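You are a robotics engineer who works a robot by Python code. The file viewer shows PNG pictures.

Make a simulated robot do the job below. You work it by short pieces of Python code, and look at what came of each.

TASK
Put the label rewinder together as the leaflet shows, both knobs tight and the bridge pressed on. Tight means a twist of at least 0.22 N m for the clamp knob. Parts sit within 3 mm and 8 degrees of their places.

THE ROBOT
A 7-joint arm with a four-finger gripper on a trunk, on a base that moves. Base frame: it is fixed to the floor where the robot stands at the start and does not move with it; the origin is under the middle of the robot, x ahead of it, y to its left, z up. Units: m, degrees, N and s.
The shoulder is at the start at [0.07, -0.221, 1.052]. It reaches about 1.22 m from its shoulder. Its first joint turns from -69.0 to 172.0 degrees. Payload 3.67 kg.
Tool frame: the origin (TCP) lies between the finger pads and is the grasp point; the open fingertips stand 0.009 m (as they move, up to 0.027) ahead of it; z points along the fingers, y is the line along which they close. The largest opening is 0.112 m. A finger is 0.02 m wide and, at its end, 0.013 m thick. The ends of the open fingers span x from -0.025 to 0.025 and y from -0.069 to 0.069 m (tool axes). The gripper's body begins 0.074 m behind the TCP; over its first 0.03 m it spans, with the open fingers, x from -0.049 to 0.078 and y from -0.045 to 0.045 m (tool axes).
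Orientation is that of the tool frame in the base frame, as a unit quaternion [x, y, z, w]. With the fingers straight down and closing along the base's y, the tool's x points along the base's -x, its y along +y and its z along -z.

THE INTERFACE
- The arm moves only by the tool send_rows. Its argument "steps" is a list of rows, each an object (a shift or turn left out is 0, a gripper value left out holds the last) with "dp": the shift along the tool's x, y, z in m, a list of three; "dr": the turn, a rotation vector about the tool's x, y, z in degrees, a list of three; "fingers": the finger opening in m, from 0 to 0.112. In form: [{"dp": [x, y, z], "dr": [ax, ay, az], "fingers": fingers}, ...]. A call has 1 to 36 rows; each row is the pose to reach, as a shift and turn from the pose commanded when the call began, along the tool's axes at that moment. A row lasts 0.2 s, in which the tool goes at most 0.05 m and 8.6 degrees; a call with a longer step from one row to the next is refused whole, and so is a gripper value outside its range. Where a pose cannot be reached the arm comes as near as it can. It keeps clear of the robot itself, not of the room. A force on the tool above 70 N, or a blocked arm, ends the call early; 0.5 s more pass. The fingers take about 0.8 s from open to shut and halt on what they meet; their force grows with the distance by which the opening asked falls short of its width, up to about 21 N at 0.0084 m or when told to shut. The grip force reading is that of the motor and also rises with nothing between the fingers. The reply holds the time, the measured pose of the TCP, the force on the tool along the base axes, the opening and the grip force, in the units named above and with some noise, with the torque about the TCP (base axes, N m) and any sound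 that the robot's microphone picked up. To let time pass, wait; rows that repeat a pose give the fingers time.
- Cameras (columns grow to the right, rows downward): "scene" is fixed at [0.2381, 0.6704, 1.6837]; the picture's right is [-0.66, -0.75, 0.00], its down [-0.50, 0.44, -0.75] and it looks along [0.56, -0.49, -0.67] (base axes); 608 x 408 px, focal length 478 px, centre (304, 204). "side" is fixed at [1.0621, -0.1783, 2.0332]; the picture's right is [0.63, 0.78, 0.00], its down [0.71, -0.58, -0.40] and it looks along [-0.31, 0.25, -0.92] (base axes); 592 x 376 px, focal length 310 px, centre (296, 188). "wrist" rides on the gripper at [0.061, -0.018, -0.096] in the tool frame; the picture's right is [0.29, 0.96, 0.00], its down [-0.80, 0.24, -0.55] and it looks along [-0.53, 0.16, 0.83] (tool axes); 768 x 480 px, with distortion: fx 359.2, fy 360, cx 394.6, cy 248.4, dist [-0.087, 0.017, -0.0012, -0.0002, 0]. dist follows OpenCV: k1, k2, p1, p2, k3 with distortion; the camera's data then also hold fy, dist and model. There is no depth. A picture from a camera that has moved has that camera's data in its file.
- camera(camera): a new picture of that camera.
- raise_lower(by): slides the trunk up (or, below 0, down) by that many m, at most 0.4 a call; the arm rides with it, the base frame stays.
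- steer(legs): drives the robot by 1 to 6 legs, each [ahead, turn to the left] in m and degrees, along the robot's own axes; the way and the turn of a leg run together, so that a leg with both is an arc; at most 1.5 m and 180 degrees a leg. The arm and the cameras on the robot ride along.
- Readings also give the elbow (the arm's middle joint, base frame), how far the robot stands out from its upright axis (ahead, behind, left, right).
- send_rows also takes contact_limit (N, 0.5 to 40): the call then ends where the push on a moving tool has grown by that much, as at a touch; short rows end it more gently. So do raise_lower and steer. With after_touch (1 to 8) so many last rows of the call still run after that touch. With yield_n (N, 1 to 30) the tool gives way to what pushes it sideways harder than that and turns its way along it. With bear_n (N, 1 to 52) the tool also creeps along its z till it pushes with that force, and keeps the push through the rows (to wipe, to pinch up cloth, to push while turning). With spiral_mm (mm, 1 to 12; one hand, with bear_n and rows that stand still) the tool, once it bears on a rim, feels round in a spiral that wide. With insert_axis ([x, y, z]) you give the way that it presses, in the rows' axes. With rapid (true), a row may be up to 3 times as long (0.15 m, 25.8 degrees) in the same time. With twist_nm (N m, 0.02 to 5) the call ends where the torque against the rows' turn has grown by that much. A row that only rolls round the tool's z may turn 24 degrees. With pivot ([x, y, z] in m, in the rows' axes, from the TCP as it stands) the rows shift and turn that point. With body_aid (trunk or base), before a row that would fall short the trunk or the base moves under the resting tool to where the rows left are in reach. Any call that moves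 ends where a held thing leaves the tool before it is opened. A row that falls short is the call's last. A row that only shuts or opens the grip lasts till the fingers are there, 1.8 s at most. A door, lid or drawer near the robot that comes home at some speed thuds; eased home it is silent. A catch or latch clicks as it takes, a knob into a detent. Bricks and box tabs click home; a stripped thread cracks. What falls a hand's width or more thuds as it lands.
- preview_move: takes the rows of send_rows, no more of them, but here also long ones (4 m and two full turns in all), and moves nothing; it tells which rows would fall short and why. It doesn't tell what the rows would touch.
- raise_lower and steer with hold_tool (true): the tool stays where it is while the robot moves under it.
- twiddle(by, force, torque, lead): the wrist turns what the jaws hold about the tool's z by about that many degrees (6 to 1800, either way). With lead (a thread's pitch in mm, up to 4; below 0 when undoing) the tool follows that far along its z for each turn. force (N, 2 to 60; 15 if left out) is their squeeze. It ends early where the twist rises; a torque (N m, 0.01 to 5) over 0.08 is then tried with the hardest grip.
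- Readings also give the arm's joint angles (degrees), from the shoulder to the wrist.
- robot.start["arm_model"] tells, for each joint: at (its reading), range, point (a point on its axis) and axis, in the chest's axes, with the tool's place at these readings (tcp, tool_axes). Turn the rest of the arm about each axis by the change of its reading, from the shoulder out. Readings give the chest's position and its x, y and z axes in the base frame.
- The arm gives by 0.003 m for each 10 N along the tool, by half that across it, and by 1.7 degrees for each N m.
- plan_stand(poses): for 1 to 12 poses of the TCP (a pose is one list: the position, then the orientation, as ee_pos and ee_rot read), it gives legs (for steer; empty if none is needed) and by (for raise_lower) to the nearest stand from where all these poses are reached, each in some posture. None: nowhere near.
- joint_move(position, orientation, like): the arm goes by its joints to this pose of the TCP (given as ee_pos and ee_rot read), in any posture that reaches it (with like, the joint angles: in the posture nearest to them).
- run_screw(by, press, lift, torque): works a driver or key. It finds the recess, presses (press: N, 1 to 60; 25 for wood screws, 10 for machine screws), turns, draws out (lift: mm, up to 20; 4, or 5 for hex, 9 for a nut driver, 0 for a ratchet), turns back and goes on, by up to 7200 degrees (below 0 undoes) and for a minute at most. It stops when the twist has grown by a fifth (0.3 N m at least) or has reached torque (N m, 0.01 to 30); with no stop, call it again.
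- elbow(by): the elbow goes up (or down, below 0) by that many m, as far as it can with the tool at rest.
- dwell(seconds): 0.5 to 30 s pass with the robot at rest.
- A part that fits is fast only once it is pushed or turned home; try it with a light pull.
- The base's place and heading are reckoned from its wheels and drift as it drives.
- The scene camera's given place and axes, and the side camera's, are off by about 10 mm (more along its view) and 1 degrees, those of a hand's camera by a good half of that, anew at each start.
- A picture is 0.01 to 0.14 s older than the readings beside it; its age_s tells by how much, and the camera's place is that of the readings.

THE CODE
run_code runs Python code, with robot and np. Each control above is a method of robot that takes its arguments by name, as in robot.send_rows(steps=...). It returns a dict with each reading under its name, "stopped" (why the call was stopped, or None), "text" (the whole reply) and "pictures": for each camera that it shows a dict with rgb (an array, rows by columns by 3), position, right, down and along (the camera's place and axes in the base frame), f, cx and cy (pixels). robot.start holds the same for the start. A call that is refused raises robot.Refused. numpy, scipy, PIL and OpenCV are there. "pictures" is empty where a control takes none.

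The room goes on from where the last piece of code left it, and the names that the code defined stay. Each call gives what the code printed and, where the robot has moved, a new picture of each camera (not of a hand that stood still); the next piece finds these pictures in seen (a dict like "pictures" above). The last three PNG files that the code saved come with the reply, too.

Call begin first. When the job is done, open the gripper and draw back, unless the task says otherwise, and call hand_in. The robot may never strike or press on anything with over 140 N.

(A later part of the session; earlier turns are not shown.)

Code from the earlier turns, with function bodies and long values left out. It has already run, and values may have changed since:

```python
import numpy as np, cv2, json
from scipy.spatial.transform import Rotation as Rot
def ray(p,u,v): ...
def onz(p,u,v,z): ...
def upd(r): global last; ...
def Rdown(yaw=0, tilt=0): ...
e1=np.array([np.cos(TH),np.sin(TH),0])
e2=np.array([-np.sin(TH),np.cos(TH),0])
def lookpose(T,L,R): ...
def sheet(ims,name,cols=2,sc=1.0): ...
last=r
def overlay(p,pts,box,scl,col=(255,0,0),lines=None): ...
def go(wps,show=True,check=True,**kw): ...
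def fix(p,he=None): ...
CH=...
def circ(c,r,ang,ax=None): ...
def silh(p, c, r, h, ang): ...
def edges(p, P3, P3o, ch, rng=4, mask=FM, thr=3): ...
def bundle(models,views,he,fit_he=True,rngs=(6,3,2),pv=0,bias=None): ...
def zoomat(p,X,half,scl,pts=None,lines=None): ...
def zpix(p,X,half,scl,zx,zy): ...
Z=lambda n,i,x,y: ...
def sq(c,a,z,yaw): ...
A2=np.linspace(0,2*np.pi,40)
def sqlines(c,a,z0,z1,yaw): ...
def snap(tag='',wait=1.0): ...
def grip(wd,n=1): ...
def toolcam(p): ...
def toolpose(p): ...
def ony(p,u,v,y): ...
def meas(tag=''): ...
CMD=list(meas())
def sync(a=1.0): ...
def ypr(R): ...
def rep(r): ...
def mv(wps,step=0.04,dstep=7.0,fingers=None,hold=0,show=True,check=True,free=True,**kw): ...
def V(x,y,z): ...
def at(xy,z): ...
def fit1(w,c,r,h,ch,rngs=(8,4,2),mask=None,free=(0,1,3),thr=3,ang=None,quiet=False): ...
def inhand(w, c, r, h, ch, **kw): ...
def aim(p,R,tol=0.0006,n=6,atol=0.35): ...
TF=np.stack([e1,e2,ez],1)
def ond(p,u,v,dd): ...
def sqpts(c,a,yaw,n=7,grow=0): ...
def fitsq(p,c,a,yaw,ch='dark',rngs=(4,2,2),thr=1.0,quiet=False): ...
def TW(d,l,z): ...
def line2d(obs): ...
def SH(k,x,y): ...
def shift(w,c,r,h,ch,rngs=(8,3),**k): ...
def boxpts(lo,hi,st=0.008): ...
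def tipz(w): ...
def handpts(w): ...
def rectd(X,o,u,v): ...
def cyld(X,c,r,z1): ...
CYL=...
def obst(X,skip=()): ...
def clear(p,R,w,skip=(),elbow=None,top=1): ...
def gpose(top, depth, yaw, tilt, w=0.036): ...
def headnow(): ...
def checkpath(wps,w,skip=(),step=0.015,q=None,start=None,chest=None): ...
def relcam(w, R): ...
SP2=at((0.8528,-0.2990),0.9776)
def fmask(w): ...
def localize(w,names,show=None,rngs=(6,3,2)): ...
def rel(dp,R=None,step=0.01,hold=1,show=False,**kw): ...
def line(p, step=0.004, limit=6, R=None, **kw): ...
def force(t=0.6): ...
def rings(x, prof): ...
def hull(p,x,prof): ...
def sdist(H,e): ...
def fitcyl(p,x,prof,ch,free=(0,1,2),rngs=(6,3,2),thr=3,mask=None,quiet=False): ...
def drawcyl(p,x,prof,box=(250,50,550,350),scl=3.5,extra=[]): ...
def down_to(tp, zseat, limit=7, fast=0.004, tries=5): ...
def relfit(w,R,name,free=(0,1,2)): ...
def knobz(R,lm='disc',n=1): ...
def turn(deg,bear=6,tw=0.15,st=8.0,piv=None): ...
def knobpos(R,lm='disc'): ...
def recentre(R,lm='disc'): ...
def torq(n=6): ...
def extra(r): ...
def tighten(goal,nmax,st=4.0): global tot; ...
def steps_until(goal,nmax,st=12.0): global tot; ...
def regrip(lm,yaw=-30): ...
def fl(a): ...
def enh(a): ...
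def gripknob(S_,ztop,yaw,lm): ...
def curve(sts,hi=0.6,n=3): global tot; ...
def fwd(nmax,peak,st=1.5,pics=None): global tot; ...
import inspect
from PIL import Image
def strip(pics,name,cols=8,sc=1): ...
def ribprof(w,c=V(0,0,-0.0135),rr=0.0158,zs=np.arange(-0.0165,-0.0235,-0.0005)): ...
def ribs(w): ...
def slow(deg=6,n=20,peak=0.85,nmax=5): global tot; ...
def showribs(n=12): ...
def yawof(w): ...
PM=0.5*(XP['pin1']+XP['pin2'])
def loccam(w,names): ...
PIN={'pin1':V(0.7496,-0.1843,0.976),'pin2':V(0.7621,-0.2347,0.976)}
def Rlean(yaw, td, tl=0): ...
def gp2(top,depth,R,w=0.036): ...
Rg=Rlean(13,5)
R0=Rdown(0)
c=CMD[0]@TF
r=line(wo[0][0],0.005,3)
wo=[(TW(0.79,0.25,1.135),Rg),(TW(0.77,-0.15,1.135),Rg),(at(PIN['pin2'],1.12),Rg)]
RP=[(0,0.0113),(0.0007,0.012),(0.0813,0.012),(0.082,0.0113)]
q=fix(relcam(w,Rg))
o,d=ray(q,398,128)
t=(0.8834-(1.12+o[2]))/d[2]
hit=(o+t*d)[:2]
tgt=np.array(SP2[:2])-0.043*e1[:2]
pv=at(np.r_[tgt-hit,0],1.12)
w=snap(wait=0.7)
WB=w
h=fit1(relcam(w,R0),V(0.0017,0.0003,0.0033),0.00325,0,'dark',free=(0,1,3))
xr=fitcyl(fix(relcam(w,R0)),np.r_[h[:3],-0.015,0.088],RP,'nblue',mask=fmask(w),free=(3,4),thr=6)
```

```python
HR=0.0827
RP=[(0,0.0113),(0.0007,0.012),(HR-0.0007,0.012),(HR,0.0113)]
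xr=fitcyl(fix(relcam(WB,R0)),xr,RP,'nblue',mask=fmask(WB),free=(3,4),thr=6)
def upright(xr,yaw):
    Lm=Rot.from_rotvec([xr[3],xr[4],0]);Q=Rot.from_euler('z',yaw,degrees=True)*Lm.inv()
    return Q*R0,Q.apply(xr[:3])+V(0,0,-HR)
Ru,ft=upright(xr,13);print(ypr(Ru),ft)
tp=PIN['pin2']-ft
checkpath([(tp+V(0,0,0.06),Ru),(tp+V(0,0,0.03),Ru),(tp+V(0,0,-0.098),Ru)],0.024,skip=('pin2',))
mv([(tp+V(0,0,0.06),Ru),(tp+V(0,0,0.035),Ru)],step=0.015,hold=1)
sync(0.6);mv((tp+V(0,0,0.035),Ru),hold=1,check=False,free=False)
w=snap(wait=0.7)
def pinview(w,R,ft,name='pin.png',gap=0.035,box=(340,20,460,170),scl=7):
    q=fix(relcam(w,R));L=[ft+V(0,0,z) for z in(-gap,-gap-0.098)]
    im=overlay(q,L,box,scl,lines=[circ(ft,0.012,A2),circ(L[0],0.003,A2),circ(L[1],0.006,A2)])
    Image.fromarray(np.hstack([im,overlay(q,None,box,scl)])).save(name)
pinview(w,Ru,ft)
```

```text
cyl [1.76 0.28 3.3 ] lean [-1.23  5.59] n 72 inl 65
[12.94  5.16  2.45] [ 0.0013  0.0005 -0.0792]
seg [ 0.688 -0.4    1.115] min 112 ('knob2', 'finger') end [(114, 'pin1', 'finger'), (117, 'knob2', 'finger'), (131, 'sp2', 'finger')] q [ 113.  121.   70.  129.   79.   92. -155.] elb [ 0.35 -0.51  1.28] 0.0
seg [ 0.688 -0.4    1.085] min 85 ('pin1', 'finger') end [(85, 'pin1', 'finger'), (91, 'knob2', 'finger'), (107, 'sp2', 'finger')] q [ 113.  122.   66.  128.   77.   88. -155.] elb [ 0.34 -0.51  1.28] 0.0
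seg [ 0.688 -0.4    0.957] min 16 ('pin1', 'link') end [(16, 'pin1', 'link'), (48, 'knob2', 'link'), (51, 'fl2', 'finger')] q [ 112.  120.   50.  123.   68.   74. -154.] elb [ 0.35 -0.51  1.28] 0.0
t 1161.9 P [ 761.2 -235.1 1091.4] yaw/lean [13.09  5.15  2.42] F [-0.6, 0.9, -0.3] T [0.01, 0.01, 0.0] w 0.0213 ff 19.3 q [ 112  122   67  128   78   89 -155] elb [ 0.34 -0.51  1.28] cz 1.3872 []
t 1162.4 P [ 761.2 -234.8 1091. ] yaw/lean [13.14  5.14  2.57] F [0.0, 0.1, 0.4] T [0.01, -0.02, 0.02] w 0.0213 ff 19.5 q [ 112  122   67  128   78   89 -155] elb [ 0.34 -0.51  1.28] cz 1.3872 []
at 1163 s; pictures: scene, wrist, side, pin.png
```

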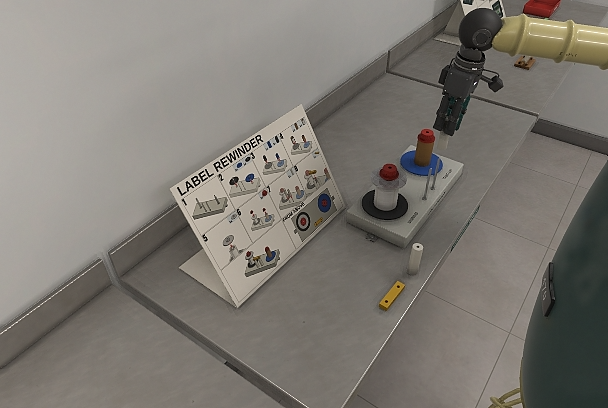

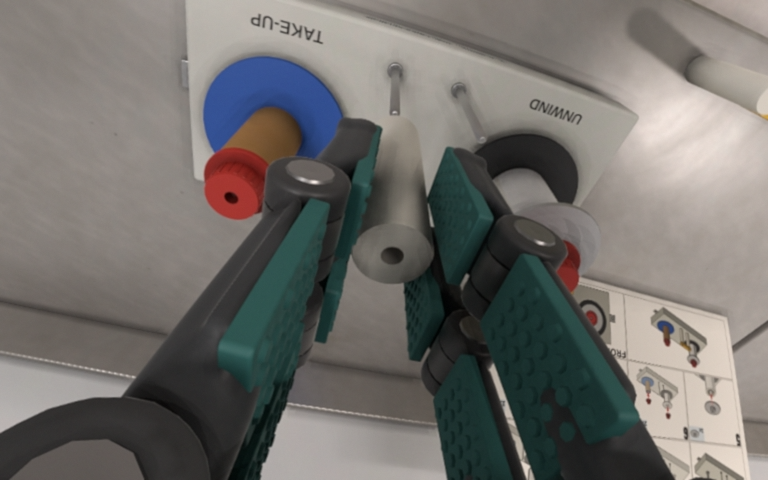

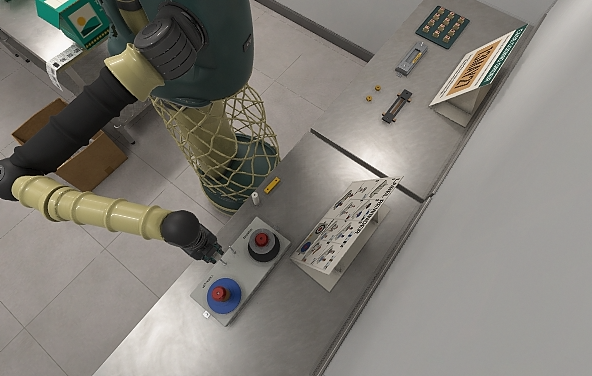

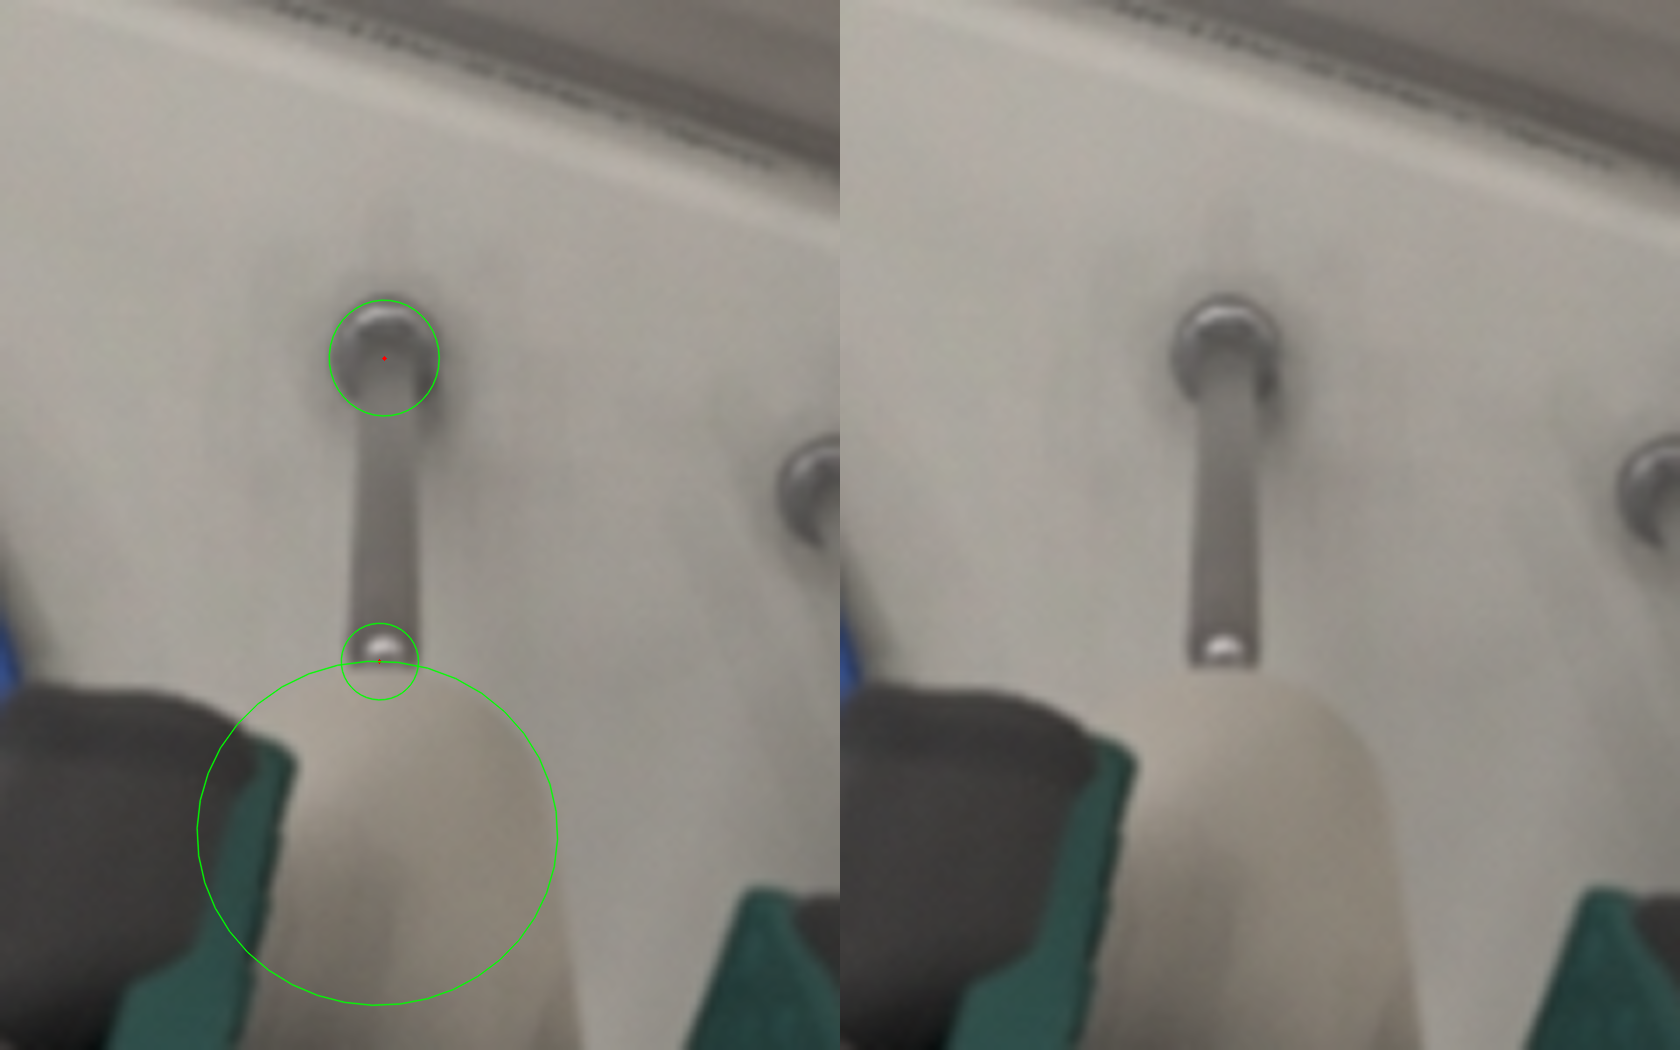

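```python
tq=CMD[0]+0.0002*e2-0.0002*e1
zt=PIN['pin2'][2]-ft[2];print(zt)
F0=force(0.5)
r=line(at(tq,zt+0.005),0.005,3);assert not r['stopped']
r=line(at(tq,zt-0.012),0.001,3)
print(force(0.5),CMD[0][2]-zt)
```

```text
1.0552390426601659
mean F [-0.16, 0.01, -0.71] T [0.0, 0.04, 0.03]
t 1165.5 P [ 761.6 -233.  1058.2] yaw/lean [13.09  5.11  2.38] F [0.5, 0.0, -0.1] T [-0.02, -0.02, 0.03] w 0.0213 ff 19.6 q [ 112  121   64  128   75   85 -155] elb [ 0.34 -0.51  1.28] cz 1.3872 []
t 1168.2 P [ 760.5 -234.8 1051.2] yaw/lean [13.17  4.78  2.22] F [-1.9, -0.8, -1.1] T [-0.12, 0.13, -0.03] w 0.0213 ff 19.7 q [ 111  121   63  127   75   84 -155] elb [ 0.35 -0.51  1.28] cz 1.3871 ["stopped in row 11: the force on the tool changed by as much as was asked; the commanded pose now lies on the row's line, as far along as the tool got"]
mean F [-1.92, -0.71, -1.11] T [-0.06, 0.17, 0.04]
[-1.92 -0.71 -1.11] -0.003673852833073532
at 1169 s; pictures: scene, wrist, side
```

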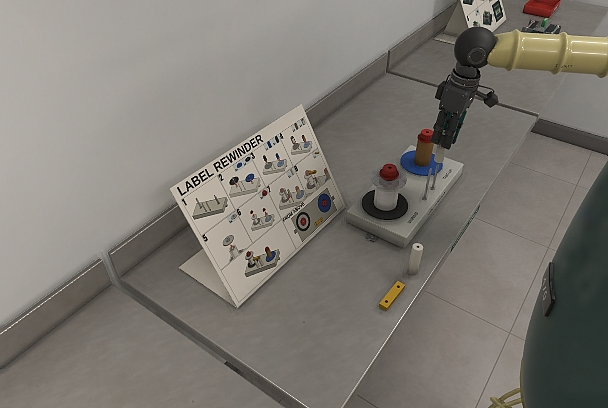

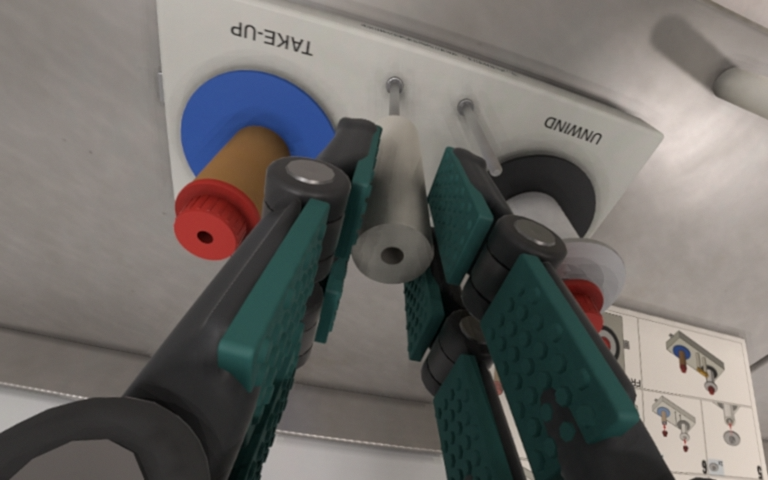

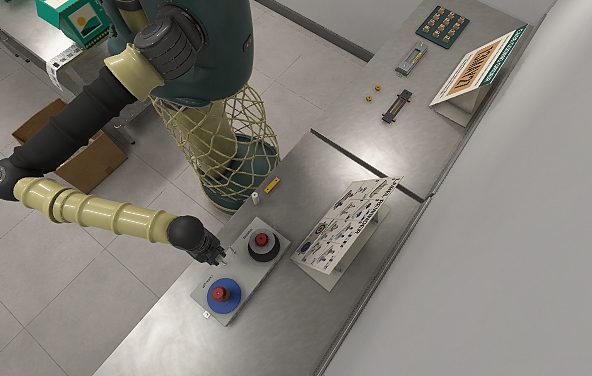

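```python
def slide_down(tq,zs,limit=4,gain=0.0003,step=0.002,tries=3):
    tq=np.array(tq,float)
    for z in zs:
        for k in range(tries):
            F=force(0.5);dq=np.clip(F[:2]*gain,-0.001,0.001)*(abs(F[:2])>0.5);tq[:2]+=dq
            if abs(dq).max()>0: rel([*(tq[:2]-CMD[0][:2]),0],hold=0)
            r=line(at(tq,z),step,limit)
            if not r['stopped']:break
        else: return False,tq
    return True,tq
ok,tq=slide_down(tq,[zt-0.012,zt-0.025,zt-0.045],step=0.002)
print(ok,force(0.5),CMD[0][2]-zt)
```

```text
mean F [-2.21, -1.24, -0.98] T [-0.06, 0.19, -0.03]
t 1170.9 P [ 760.2 -234.  1042.8] yaw/lean [13.13  5.18  2.37] F [-0.3, -1.2, -1.0] T [-0.05, -0.03, -0.02] w 0.0213 ff 20.0 q [ 111  122   62  127   74   83 -155] elb [ 0.34 -0.51  1.28] cz 1.3872 []
mean F [0.15, -1.43, -0.45] T [-0.06, -0.04, -0.04]
t 1173.6 P [ 759.8 -234.9 1029.2] yaw/lean [13.07  5.    2.49] F [0.5, 0.3, -1.1] T [0.01, 0.01, -0.03] w 0.0213 ff 19.6 q [ 111  121   60  127   73   82 -155] elb [ 0.34 -0.51  1.29] cz 1.3872 []
mean F [0.15, -0.15, -0.56] T [0.04, 0.0, 0.04]
t 1176.6 P [ 759.1 -235.  1010. ] yaw/lean [13.08  5.06  2.44] F [-0.3, 0.2, -1.8] T [0.01, -0.03, -0.02] w 0.0213 ff 19.2 q [ 111  121   58  126   72   79 -155] elb [ 0.34 -0.52  1.28] cz 1.3872 []
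mean F [0.61, 0.0, -0.34] T [-0.01, 0.01, 0.01]
True [ 0.61  0.   -0.34] -0.04499999999999993
at 1177 s; pictures: scene, wrist, side
```

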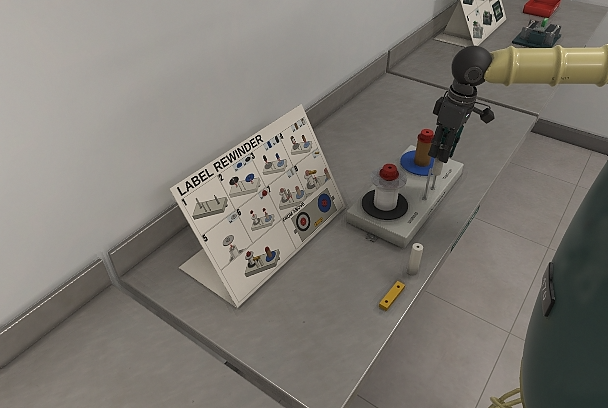

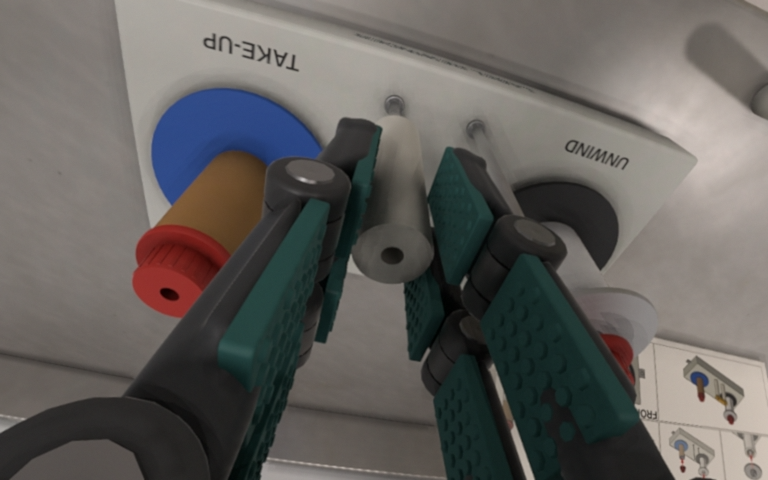

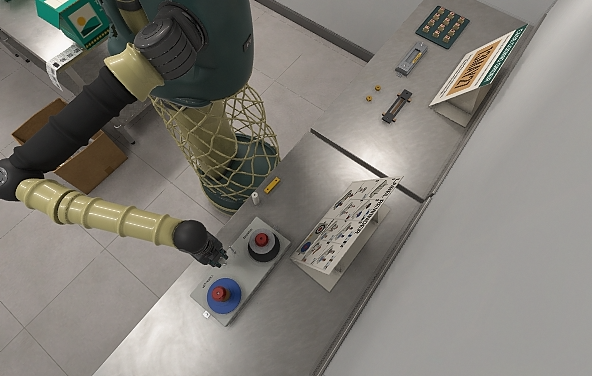

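```python
ok,tq=slide_down(tq,[zt-0.068,zt-0.090],step=0.003,gain=0.00018)
print(ok,CMD[0][2]-zt)
if ok:
    F=force(0.5);tq[:2]+=np.clip(F[:2]*0.00018,-0.001,0.001)*(abs(F[:2])>0.8)
    r=line(at(tq,zt-0.104),0.001,4)
    print(force(0.5),CMD[0][2]-zt,'foot z',CMD[0][2]+ft[2])
```

```text
mean F [0.38, -0.06, -0.62] T [0.01, -0.03, 0.01]
t 1179.6 P [ 760.9 -235.5  987.3] yaw/lean [13.15  5.11  2.37] F [0.5, 0.7, 0.1] T [0.0, -0.02, 0.03] w 0.0213 ff 19.5 q [ 110  120   55  125   70   77 -154] elb [ 0.35 -0.51  1.28] cz 1.3872 []
mean F [-0.15, -0.11, -0.07] T [-0.03, 0.03, 0.04]
t 1182.0 P [ 761.8 -234.5  964.4] yaw/lean [13.13  5.11  2.38] F [0.5, -0.2, 0.0] T [-0.03, 0.03, 0.01] w 0.0213 ff 20.4 q [ 111  120   52  124   69   74 -154] elb [ 0.35 -0.51  1.28] cz 1.3877 []
True -0.08999999999999997
mean F [-0.13, -0.73, -0.26] T [0.0, 0.03, 0.01]
t 1184.5 P [ 761.  -235.4  960.1] yaw/lean [13.09  5.1   2.46] F [1.6, -0.8, -0.7] T [0.01, -0.02, -0.05] w 0.0213 ff 19.3 q [ 111  120   51  124   68   74 -154] elb [ 0.35 -0.51  1.28] cz 1.3877 ["stopped in row 7: the force on the tool changed by as much as was asked; the commanded pose now lies on the row's line, as far along as the tool got"]
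mean F [1.42, -0.15, -0.78] T [-0.01, 0.01, 0.01]
[ 1.42 -0.15 -0.78] -0.09497217809342462 foot z 0.8810278219065752
at 1185 s; pictures: scene, wrist, side
```

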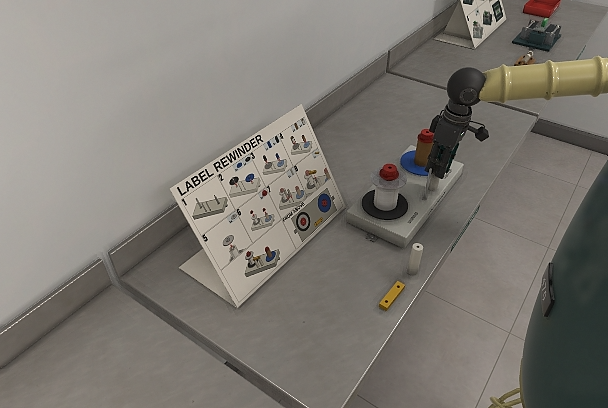

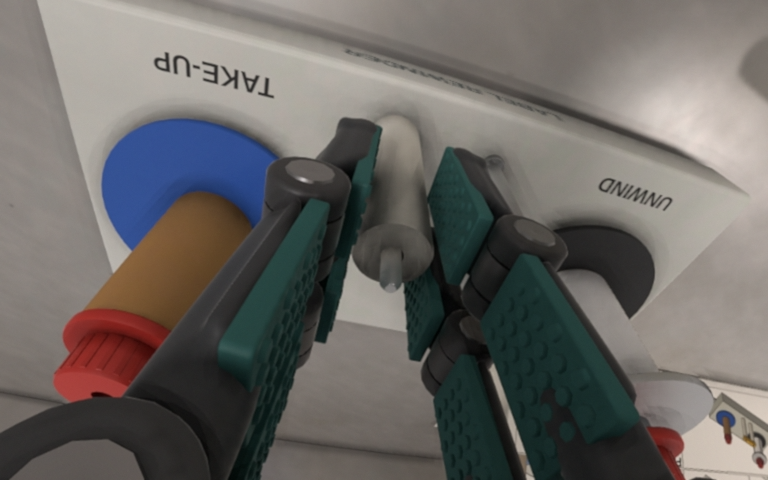

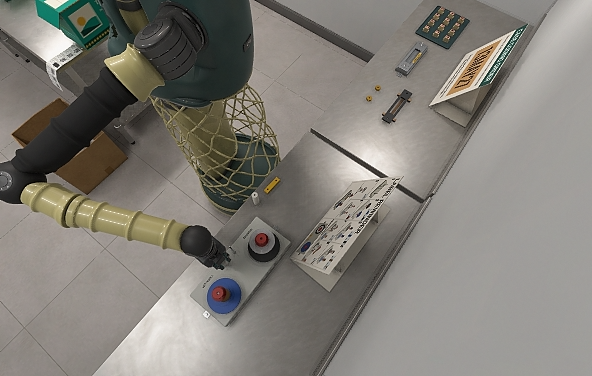

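```python
tq[0]+=0.0002
for i in range(2):
    r=line(at(tq,zt-0.104),0.001,6)
    print(force(0.5),CMD[0][2]-zt,'foot z',CMD[0][2]+ft[2])
    if last['mean force'][2]>3 or not r['stopped']:break
```

```text
t 1186.4 P [ 761.  -235.4  960.1] yaw/lean [13.09  5.1   2.47] F [1.8, -1.7, -0.6] T [0.01, 0.01, -0.04] w 0.0213 ff 18.9 q [ 111  120   51  124   68   74 -154] elb [ 0.35 -0.51  1.28] cz 1.3877 ["stopped in row 4: the force on the tool changed by as much as was asked; the commanded pose now lies on the row's line, as far along as the tool got"]
mean F [1.78, -0.45, -0.66] T [-0.02, 0.05, 0.0]
[ 1.78 -0.45 -0.66] -0.09497369879740847 foot z 0.8810263012025914
t 1188.2 P [ 761.2 -235.2  960.1] yaw/lean [13.1   5.1   2.46] F [0.7, -1.7, -0.3] T [-0.01, -0.01, 0.04] w 0.0213 ff 19.6 q [ 111  120   51  124   68   74 -154] elb [ 0.35 -0.51  1.28] cz 1.3877 ["stopped in row 4: the force on the tool changed by as much as was asked; the commanded pose now lies on the row's line, as far along as the tool got"]
mean F [1.09, -0.98, -0.59] T [-0.02, 0.03, 0.01]
[ 1.09 -0.98 -0.59] -0.09497708854560472 foot z 0.8810229114543952
at 1189 s; pictures: scene, wrist, side
```

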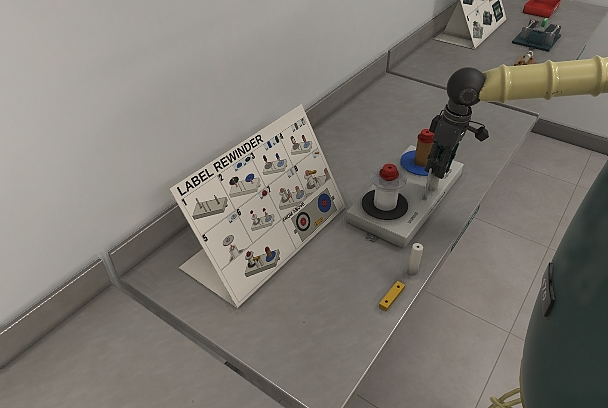

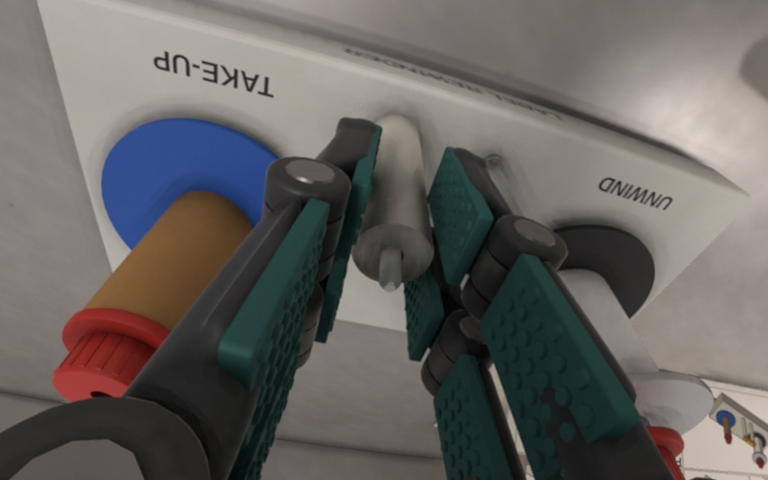

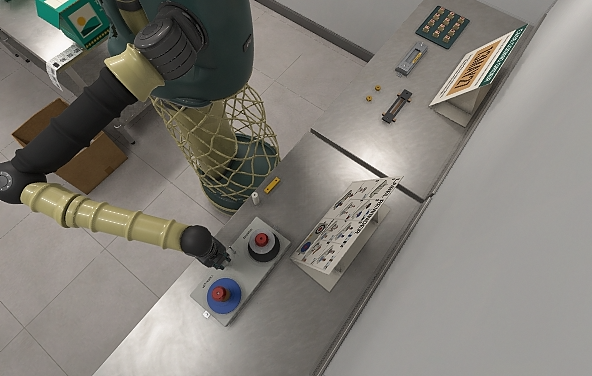

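```python
wa=snap(wait=0.5)
r=upd(robot.send_rows(steps=[{'fingers':f} for f in(0.026,0.034,0.034)]));rep(r)
wb=snap(wait=0.7)
checkpath([(CMD[0]+V(0,0,0.07),CMD[1])],0.034,skip=('pin2',))
r=line(CMD[0]+V(0,0,0.07),0.005,3)
wc=snap(wait=0.5)
sheet([overlay(x,None,(320,90,470,320),4) for x in(wa,wb,wc)],'r2.png',cols=3)
```

```text
t 1190.4 P [ 761.1 -234.9  959.9] yaw/lean [13.11  5.07  2.51] F [-0.4, -0.7, 0.4] T [0.01, 0.0, 0.03] w 0.0339 ff 0.0 q [ 111  120   51  124   68   74 -154] elb [ 0.35 -0.51  1.28] cz 1.3877 ['mean force: [0.14, -0.22, -0.07]']
seg [ 0.687 -0.401  1.03 ] min 19 ('pin1', 'finger') end [(33, 'pin1', 'finger'), (52, 'knob2', 'finger'), (64, 'core2', 'finger')] q [ 111.  121.   60.  127.   73.   81. -155.] elb [ 0.34 -0.51  1.29] 0.0
t 1194.4 P [ 761.7 -235.8 1030.8] yaw/lean [13.12  5.08  2.52] F [0.3, 0.7, -0.7] T [0.0, -0.02, -0.02] w 0.0339 ff 0.0 q [ 110  121   61  127   73   81 -155] elb [ 0.34 -0.52  1.29] cz 1.3877 []
at 1195 s; pictures: scene, wrist, side, r2.png
```

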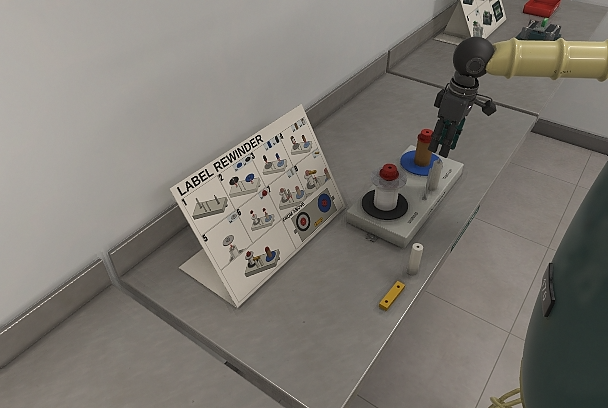

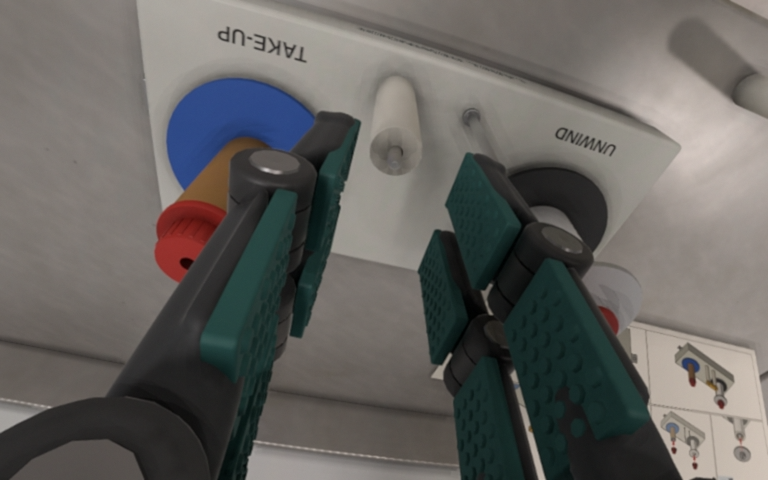

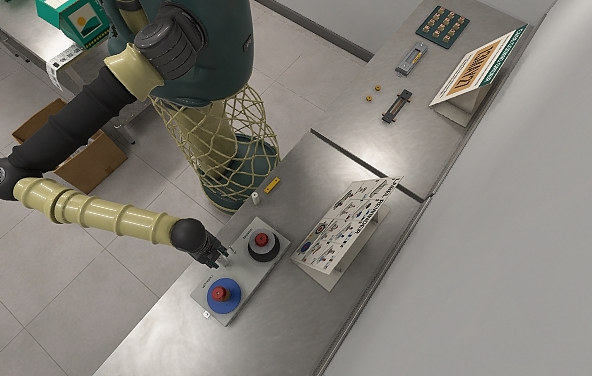

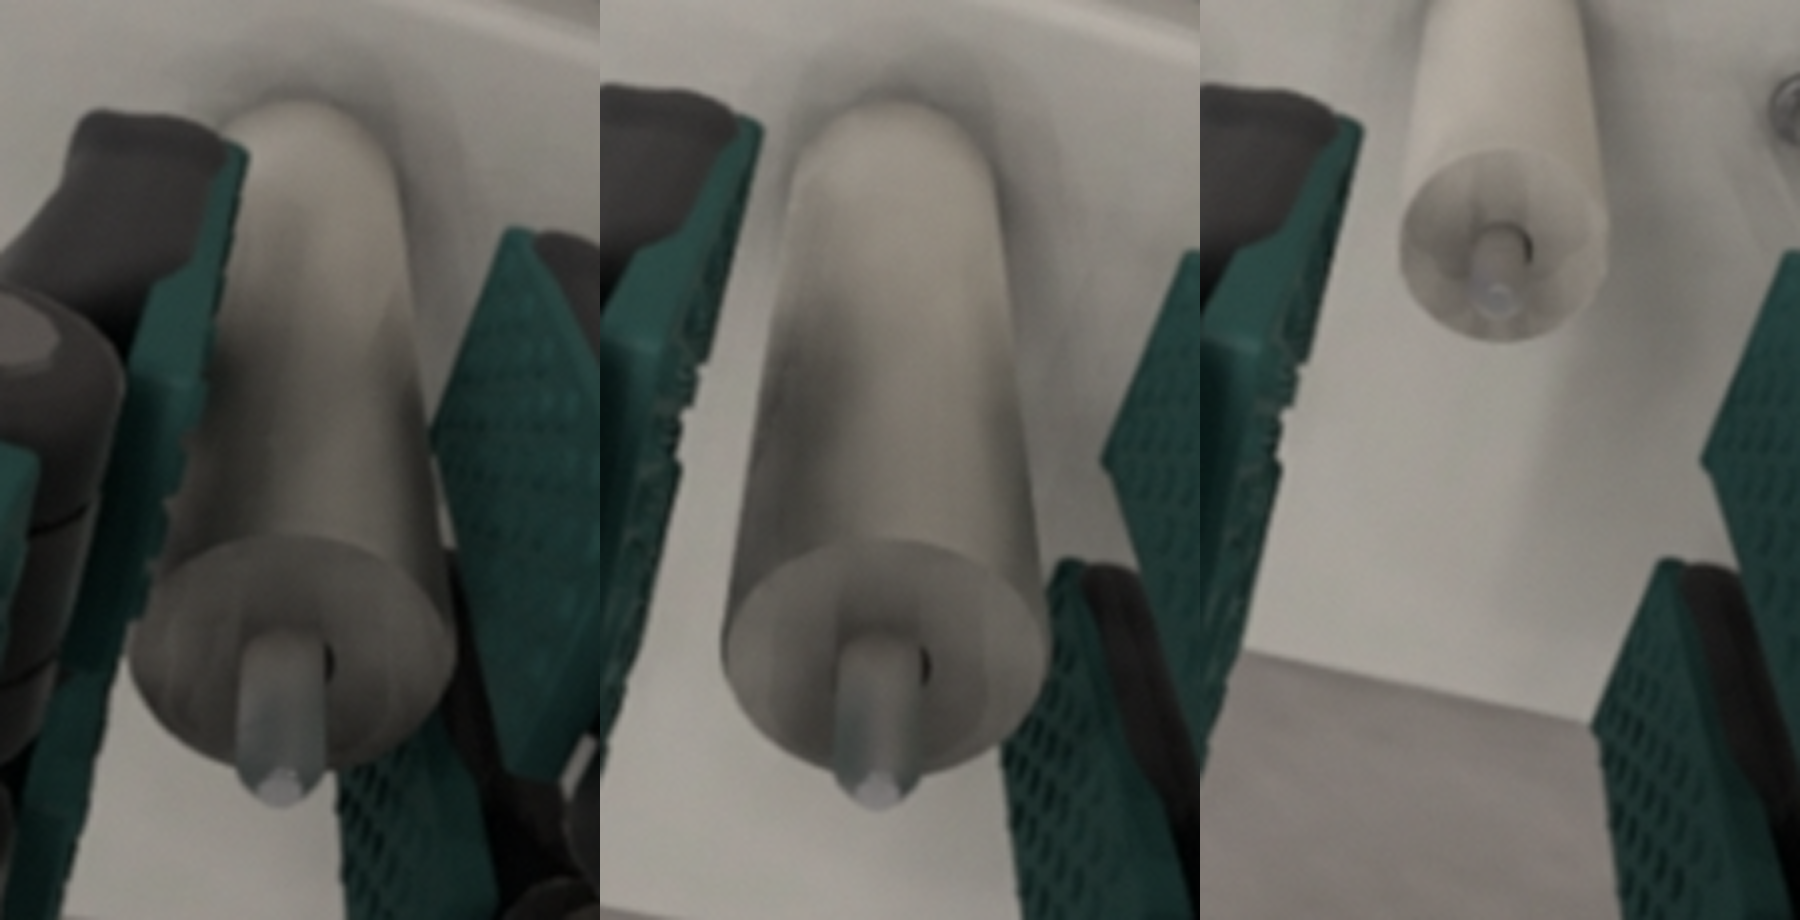

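```python
CYL['rollerR']=(PIN['pin2'],0.012,0.964)
print(last['text'])
S=seen['side']
for nm,u,v,z in[('boxfoot1',85,192,0),('boxfoot2',127,160,0),('boxtop',103,135,0.25),('boxtop2',57,100,0.25),('tablecorner',115,30,0.8),('tableedge',45,75,0.8),('leg',133,140,0),('base',228,200,0.1)]:
    print(nm,np.round(onz(S,u,v,z),3))
Image.fromarray(S['rgb'][0:260,0:340]).resize((1360,1040),Image.LANCZOS).save('side.png')
```

```text
time: 1194.9
ee_pos: [0.7594, -0.2352, 1.0302]
ee_rot: [-0.116, 0.992, 0.016, 0.047]
ft_force: [0.1, 0.1, 0.6]
mean force: [0.05, 0.2, -0.02]
wrist_torque: [-0.03, 0.02, 0.0]
gripper_width: 0.0339
finger_force: 0.0
joint angles: [110.1, 121.0, 60.7, 126.6, 73.4, 81.2, -154.7]
elbow: [0.3421, -0.5168, 1.2896]
trunk travel left (down, up): [-0.836, 0.004]
robot x, y, heading: [0.1362, 0.1519, 29.9]
stands out: [0.393, 0.28, 0.3, 0.767]
chest position: [0.1351, 0.1528, 1.3877]
chest axes: [[0.8681, 0.4964, 0.0001], [-0.4964, 0.8681, 0.0007], [0.0003, -0.0006, 1.0]]
boxfoot1 [-0.54  -0.808  0.   ]
boxfoot2 [-0.587 -0.457  0.   ]
boxtop [-0.661 -0.46   0.25 ]
boxtop2 [-1.142 -0.585  0.25 ]
tablecorner [-0.726 -0.02   0.8  ]
tableedge [-0.656 -0.445  0.8  ]
leg [-0.716 -0.341  0.   ]
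base [ 0.197 -0.06   0.1  ]
at 1195 s; pictures: side.png
```

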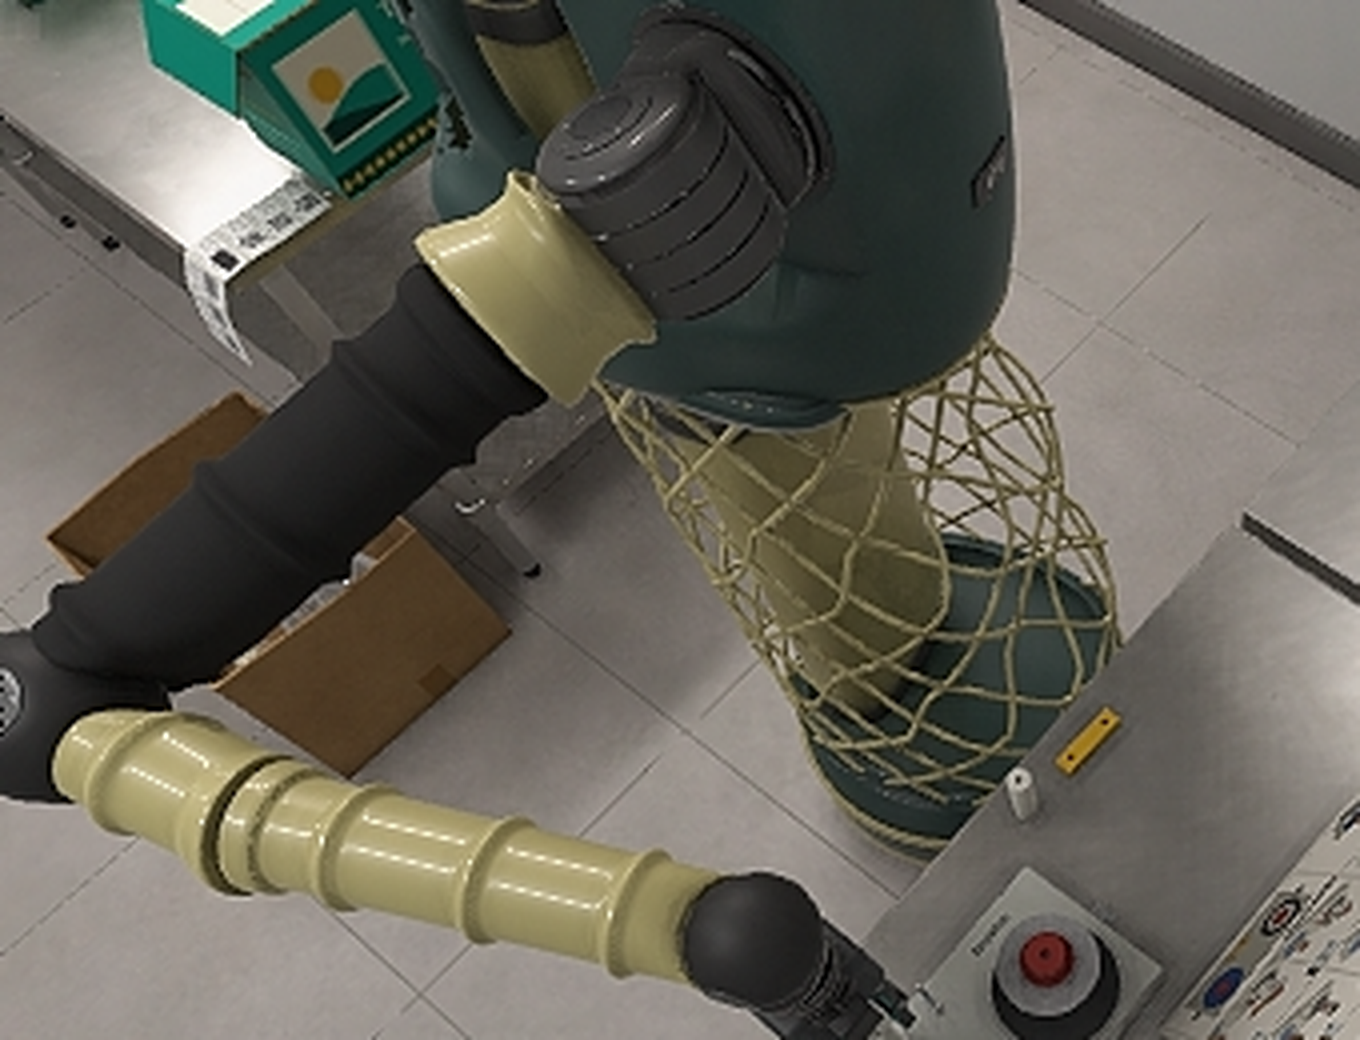

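```python
mv((at(CMD[0],1.09),Rdown(13)),step=0.02,hold=1,fingers=0.06)
mv((at(PM,1.09),Rdown(-30)),step=0.02,hold=1)
w0=snap(wait=0.7);P0_,R0_=localize(w0,['fl1','fl2'])
r=upd(robot.steer(legs=[[-0.16,0]]));rep(r);print(r['robot x, y, heading']);sync()
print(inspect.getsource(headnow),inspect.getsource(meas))
```

```text
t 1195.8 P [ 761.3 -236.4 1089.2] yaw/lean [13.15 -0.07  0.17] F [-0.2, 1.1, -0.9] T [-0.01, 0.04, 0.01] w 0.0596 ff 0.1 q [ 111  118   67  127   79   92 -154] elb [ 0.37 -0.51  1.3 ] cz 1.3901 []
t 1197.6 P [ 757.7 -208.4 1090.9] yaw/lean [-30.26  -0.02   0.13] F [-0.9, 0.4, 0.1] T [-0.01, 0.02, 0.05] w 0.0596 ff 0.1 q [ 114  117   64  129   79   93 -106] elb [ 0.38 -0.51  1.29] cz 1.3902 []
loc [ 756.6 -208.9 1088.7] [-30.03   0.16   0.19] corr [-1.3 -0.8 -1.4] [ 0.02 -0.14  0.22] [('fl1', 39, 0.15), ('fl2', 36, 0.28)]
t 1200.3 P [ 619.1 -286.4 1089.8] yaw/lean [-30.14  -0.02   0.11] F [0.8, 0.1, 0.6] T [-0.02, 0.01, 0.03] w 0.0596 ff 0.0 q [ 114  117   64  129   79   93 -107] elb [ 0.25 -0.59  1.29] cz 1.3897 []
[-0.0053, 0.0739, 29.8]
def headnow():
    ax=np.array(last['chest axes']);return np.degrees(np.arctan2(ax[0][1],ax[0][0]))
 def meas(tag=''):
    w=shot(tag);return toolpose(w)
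at 1200 s; pictures: scene, wrist, side
```

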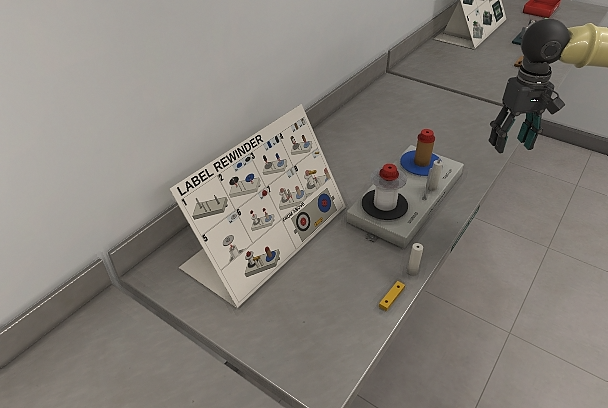

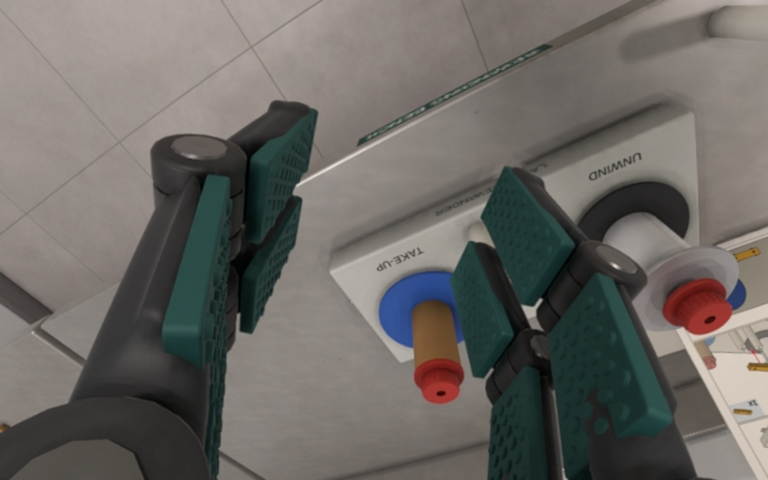

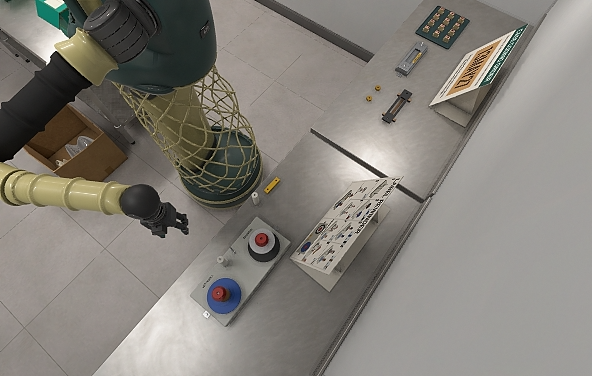

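```python
mv((at(PM,1.09),Rdown(-30)),step=0.025,hold=1)
w1=snap(wait=0.7);P1_,R1_=localize(w1,['fl1','fl2'],rngs=(10,6,3,2))
top=V(0.6262,0.0032,0.9194);CYL['roller1']=(top,0.012,0.92)
wv=[(at(PM,1.09)*0.5+0.5*at(top,1.09)-0.03*e1,Rdown(-76)),(at(top,1.0),Rdown(-76))]
checkpath(wv,0.06)
mv(wv,step=0.025,hold=1)
R1V=[snap(wait=0.7)]
```

```text
t 1202.4 P [ 754.3 -211.1 1091. ] yaw/lean [-30.17   0.01   0.07] F [-0.1, -0.7, -1.9] T [0.01, -0.01, -0.05] w 0.0596 ff 0.0 q [ 116   97   57  114   84   85 -101] elb [ 0.41 -0.55  1.36] cz 1.39 []
loc [ 754.4 -210.8 1088.3] [-30.04   0.21   0.19] corr [-0.3  0.5 -2.2] [ 0.09 -0.2   0.13] [('fl1', 38, 0.13), ('fl2', 36, 0.21)]
seg [ 0.62  -0.256  1.09 ] min 82 ('knob1', 'finger') end [(97, 'knob1', 'finger'), (110, 'disc', 'finger'), (112, 'pin1', 'finger')] q [115.  93.  55. 129.  83.  83. -38.] elb [ 0.44 -0.53  1.37] 0.0
seg [ 0.611 -0.138  1.   ] min 58 ('roller1', 'finger') end [(58, 'roller1', 'finger'), (102, 'disc', 'finger'), (118, 'roll1', 'finger')] q [106.  75.  49. 129.  76.  68. -19.] elb [ 0.56 -0.43  1.41] 0.0
t 1206.4 P [625.9   2.8 999.6] yaw/lean [-76.04   0.23  -0.18] F [0.5, 0.4, 0.1] T [-0.03, -0.02, 0.03] w 0.0596 ff 0.1 q [110  75  45 130  77  68 -18] elb [ 0.55 -0.43  1.42] cz 1.3796 []
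at 1207 s; pictures: scene, wrist, side
```

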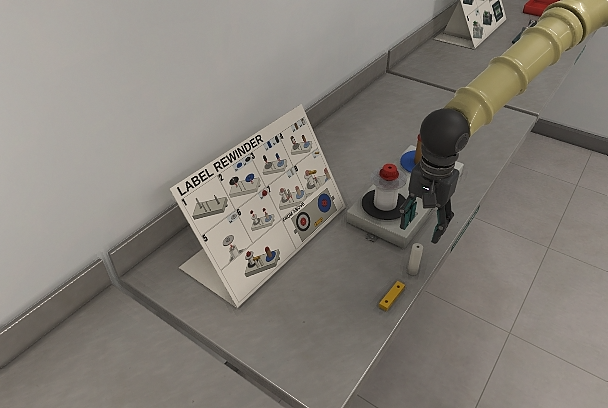

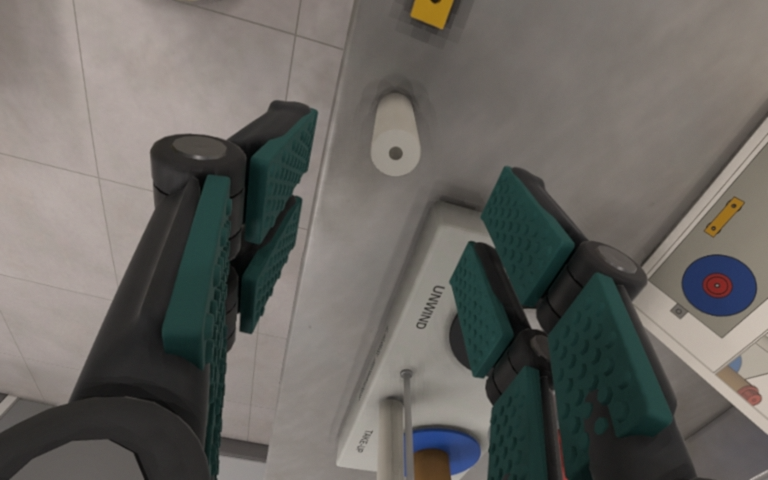

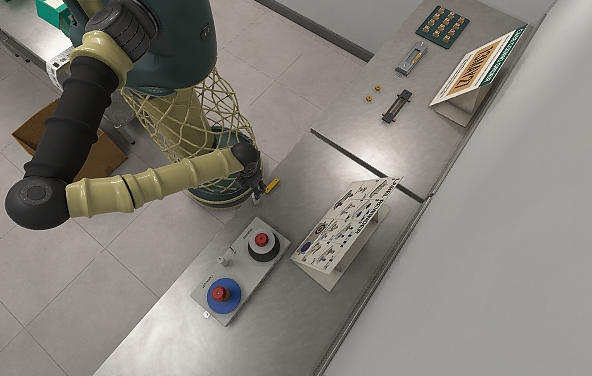

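```python
Rg=Rdown(-76)
def rolfit(w,R,guess):
    q=relcam(w,R)
    x=fitcyl(fix(q),guess,RP,'light',mask=fmask(w),rngs=(10,6,3,2))
    h=fit1(q,V(x[0],x[1],guess[2]),0.0032,0,'dark',free=(0,1,3),rngs=(10,6,3,2));return x,h
x,h=rolfit(R1V[0],Rg,top-CMD[0])
mv((at(CMD[0]+V(h[0],h[1],0),0.960),Rg),step=0.01,fingers=0.04,hold=1)
sync(0.6);mv((CMD[0].copy(),Rg),hold=1,check=False,free=False,show=False)
w=snap(wait=0.7);x,h=rolfit(w,Rg,V(0,0,top[2]-CMD[0][2]))
r=line(CMD[0]+V(h[0],h[1],0)+V(0,0,0.9164-CMD[0][2]),0.004,2.5);assert not r['stopped']
w=snap(wait=0.7);x,h=rolfit(w,Rg,V(0,0,0.003));WPRE=w
Image.fromarray(drawcyl(fix(relcam(w,Rg)),x,RP)).save('r2.png')
```

```text
cyl [  0.88   0.92 -78.88] lean [0. 0.] n 108 inl 107
fit [  1.34   0.22 -80.45   3.28] n 72 inl 72
t 1208.2 P [629.5   4.6 958.6] yaw/lean [-75.87   0.21  -0.23] F [0.1, 0.3, 0.6] T [0.03, 0.05, 0.0] w 0.0397 ff 0.0 q [107  72  44 128  74  63 -17] elb [ 0.57 -0.42  1.41] cz 1.3796 []
cyl [ -2.02  -0.65 -38.46] lean [0. 0.] n 103 inl 91
fit [ -2.08  -0.69 -39.57   3.25] n 72 inl 72
t 1212.0 P [624.8   3.4 917.5] yaw/lean [-75.94  -0.32   0.15] F [0.5, 0.0, -0.3] T [0.02, -0.01, 0.04] w 0.0397 ff 0.0 q [103  70  42 125  72  58 -16] elb [ 0.58 -0.4   1.4 ] cz 1.3796 []
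cyl [ 1.67 -0.57  0.11] lean [0. 0.] n 84 inl 70
fit [0.9  0.22 3.   3.28] n 72 inl 72
at 1213 s; pictures: scene, wrist, side, r2.png
```

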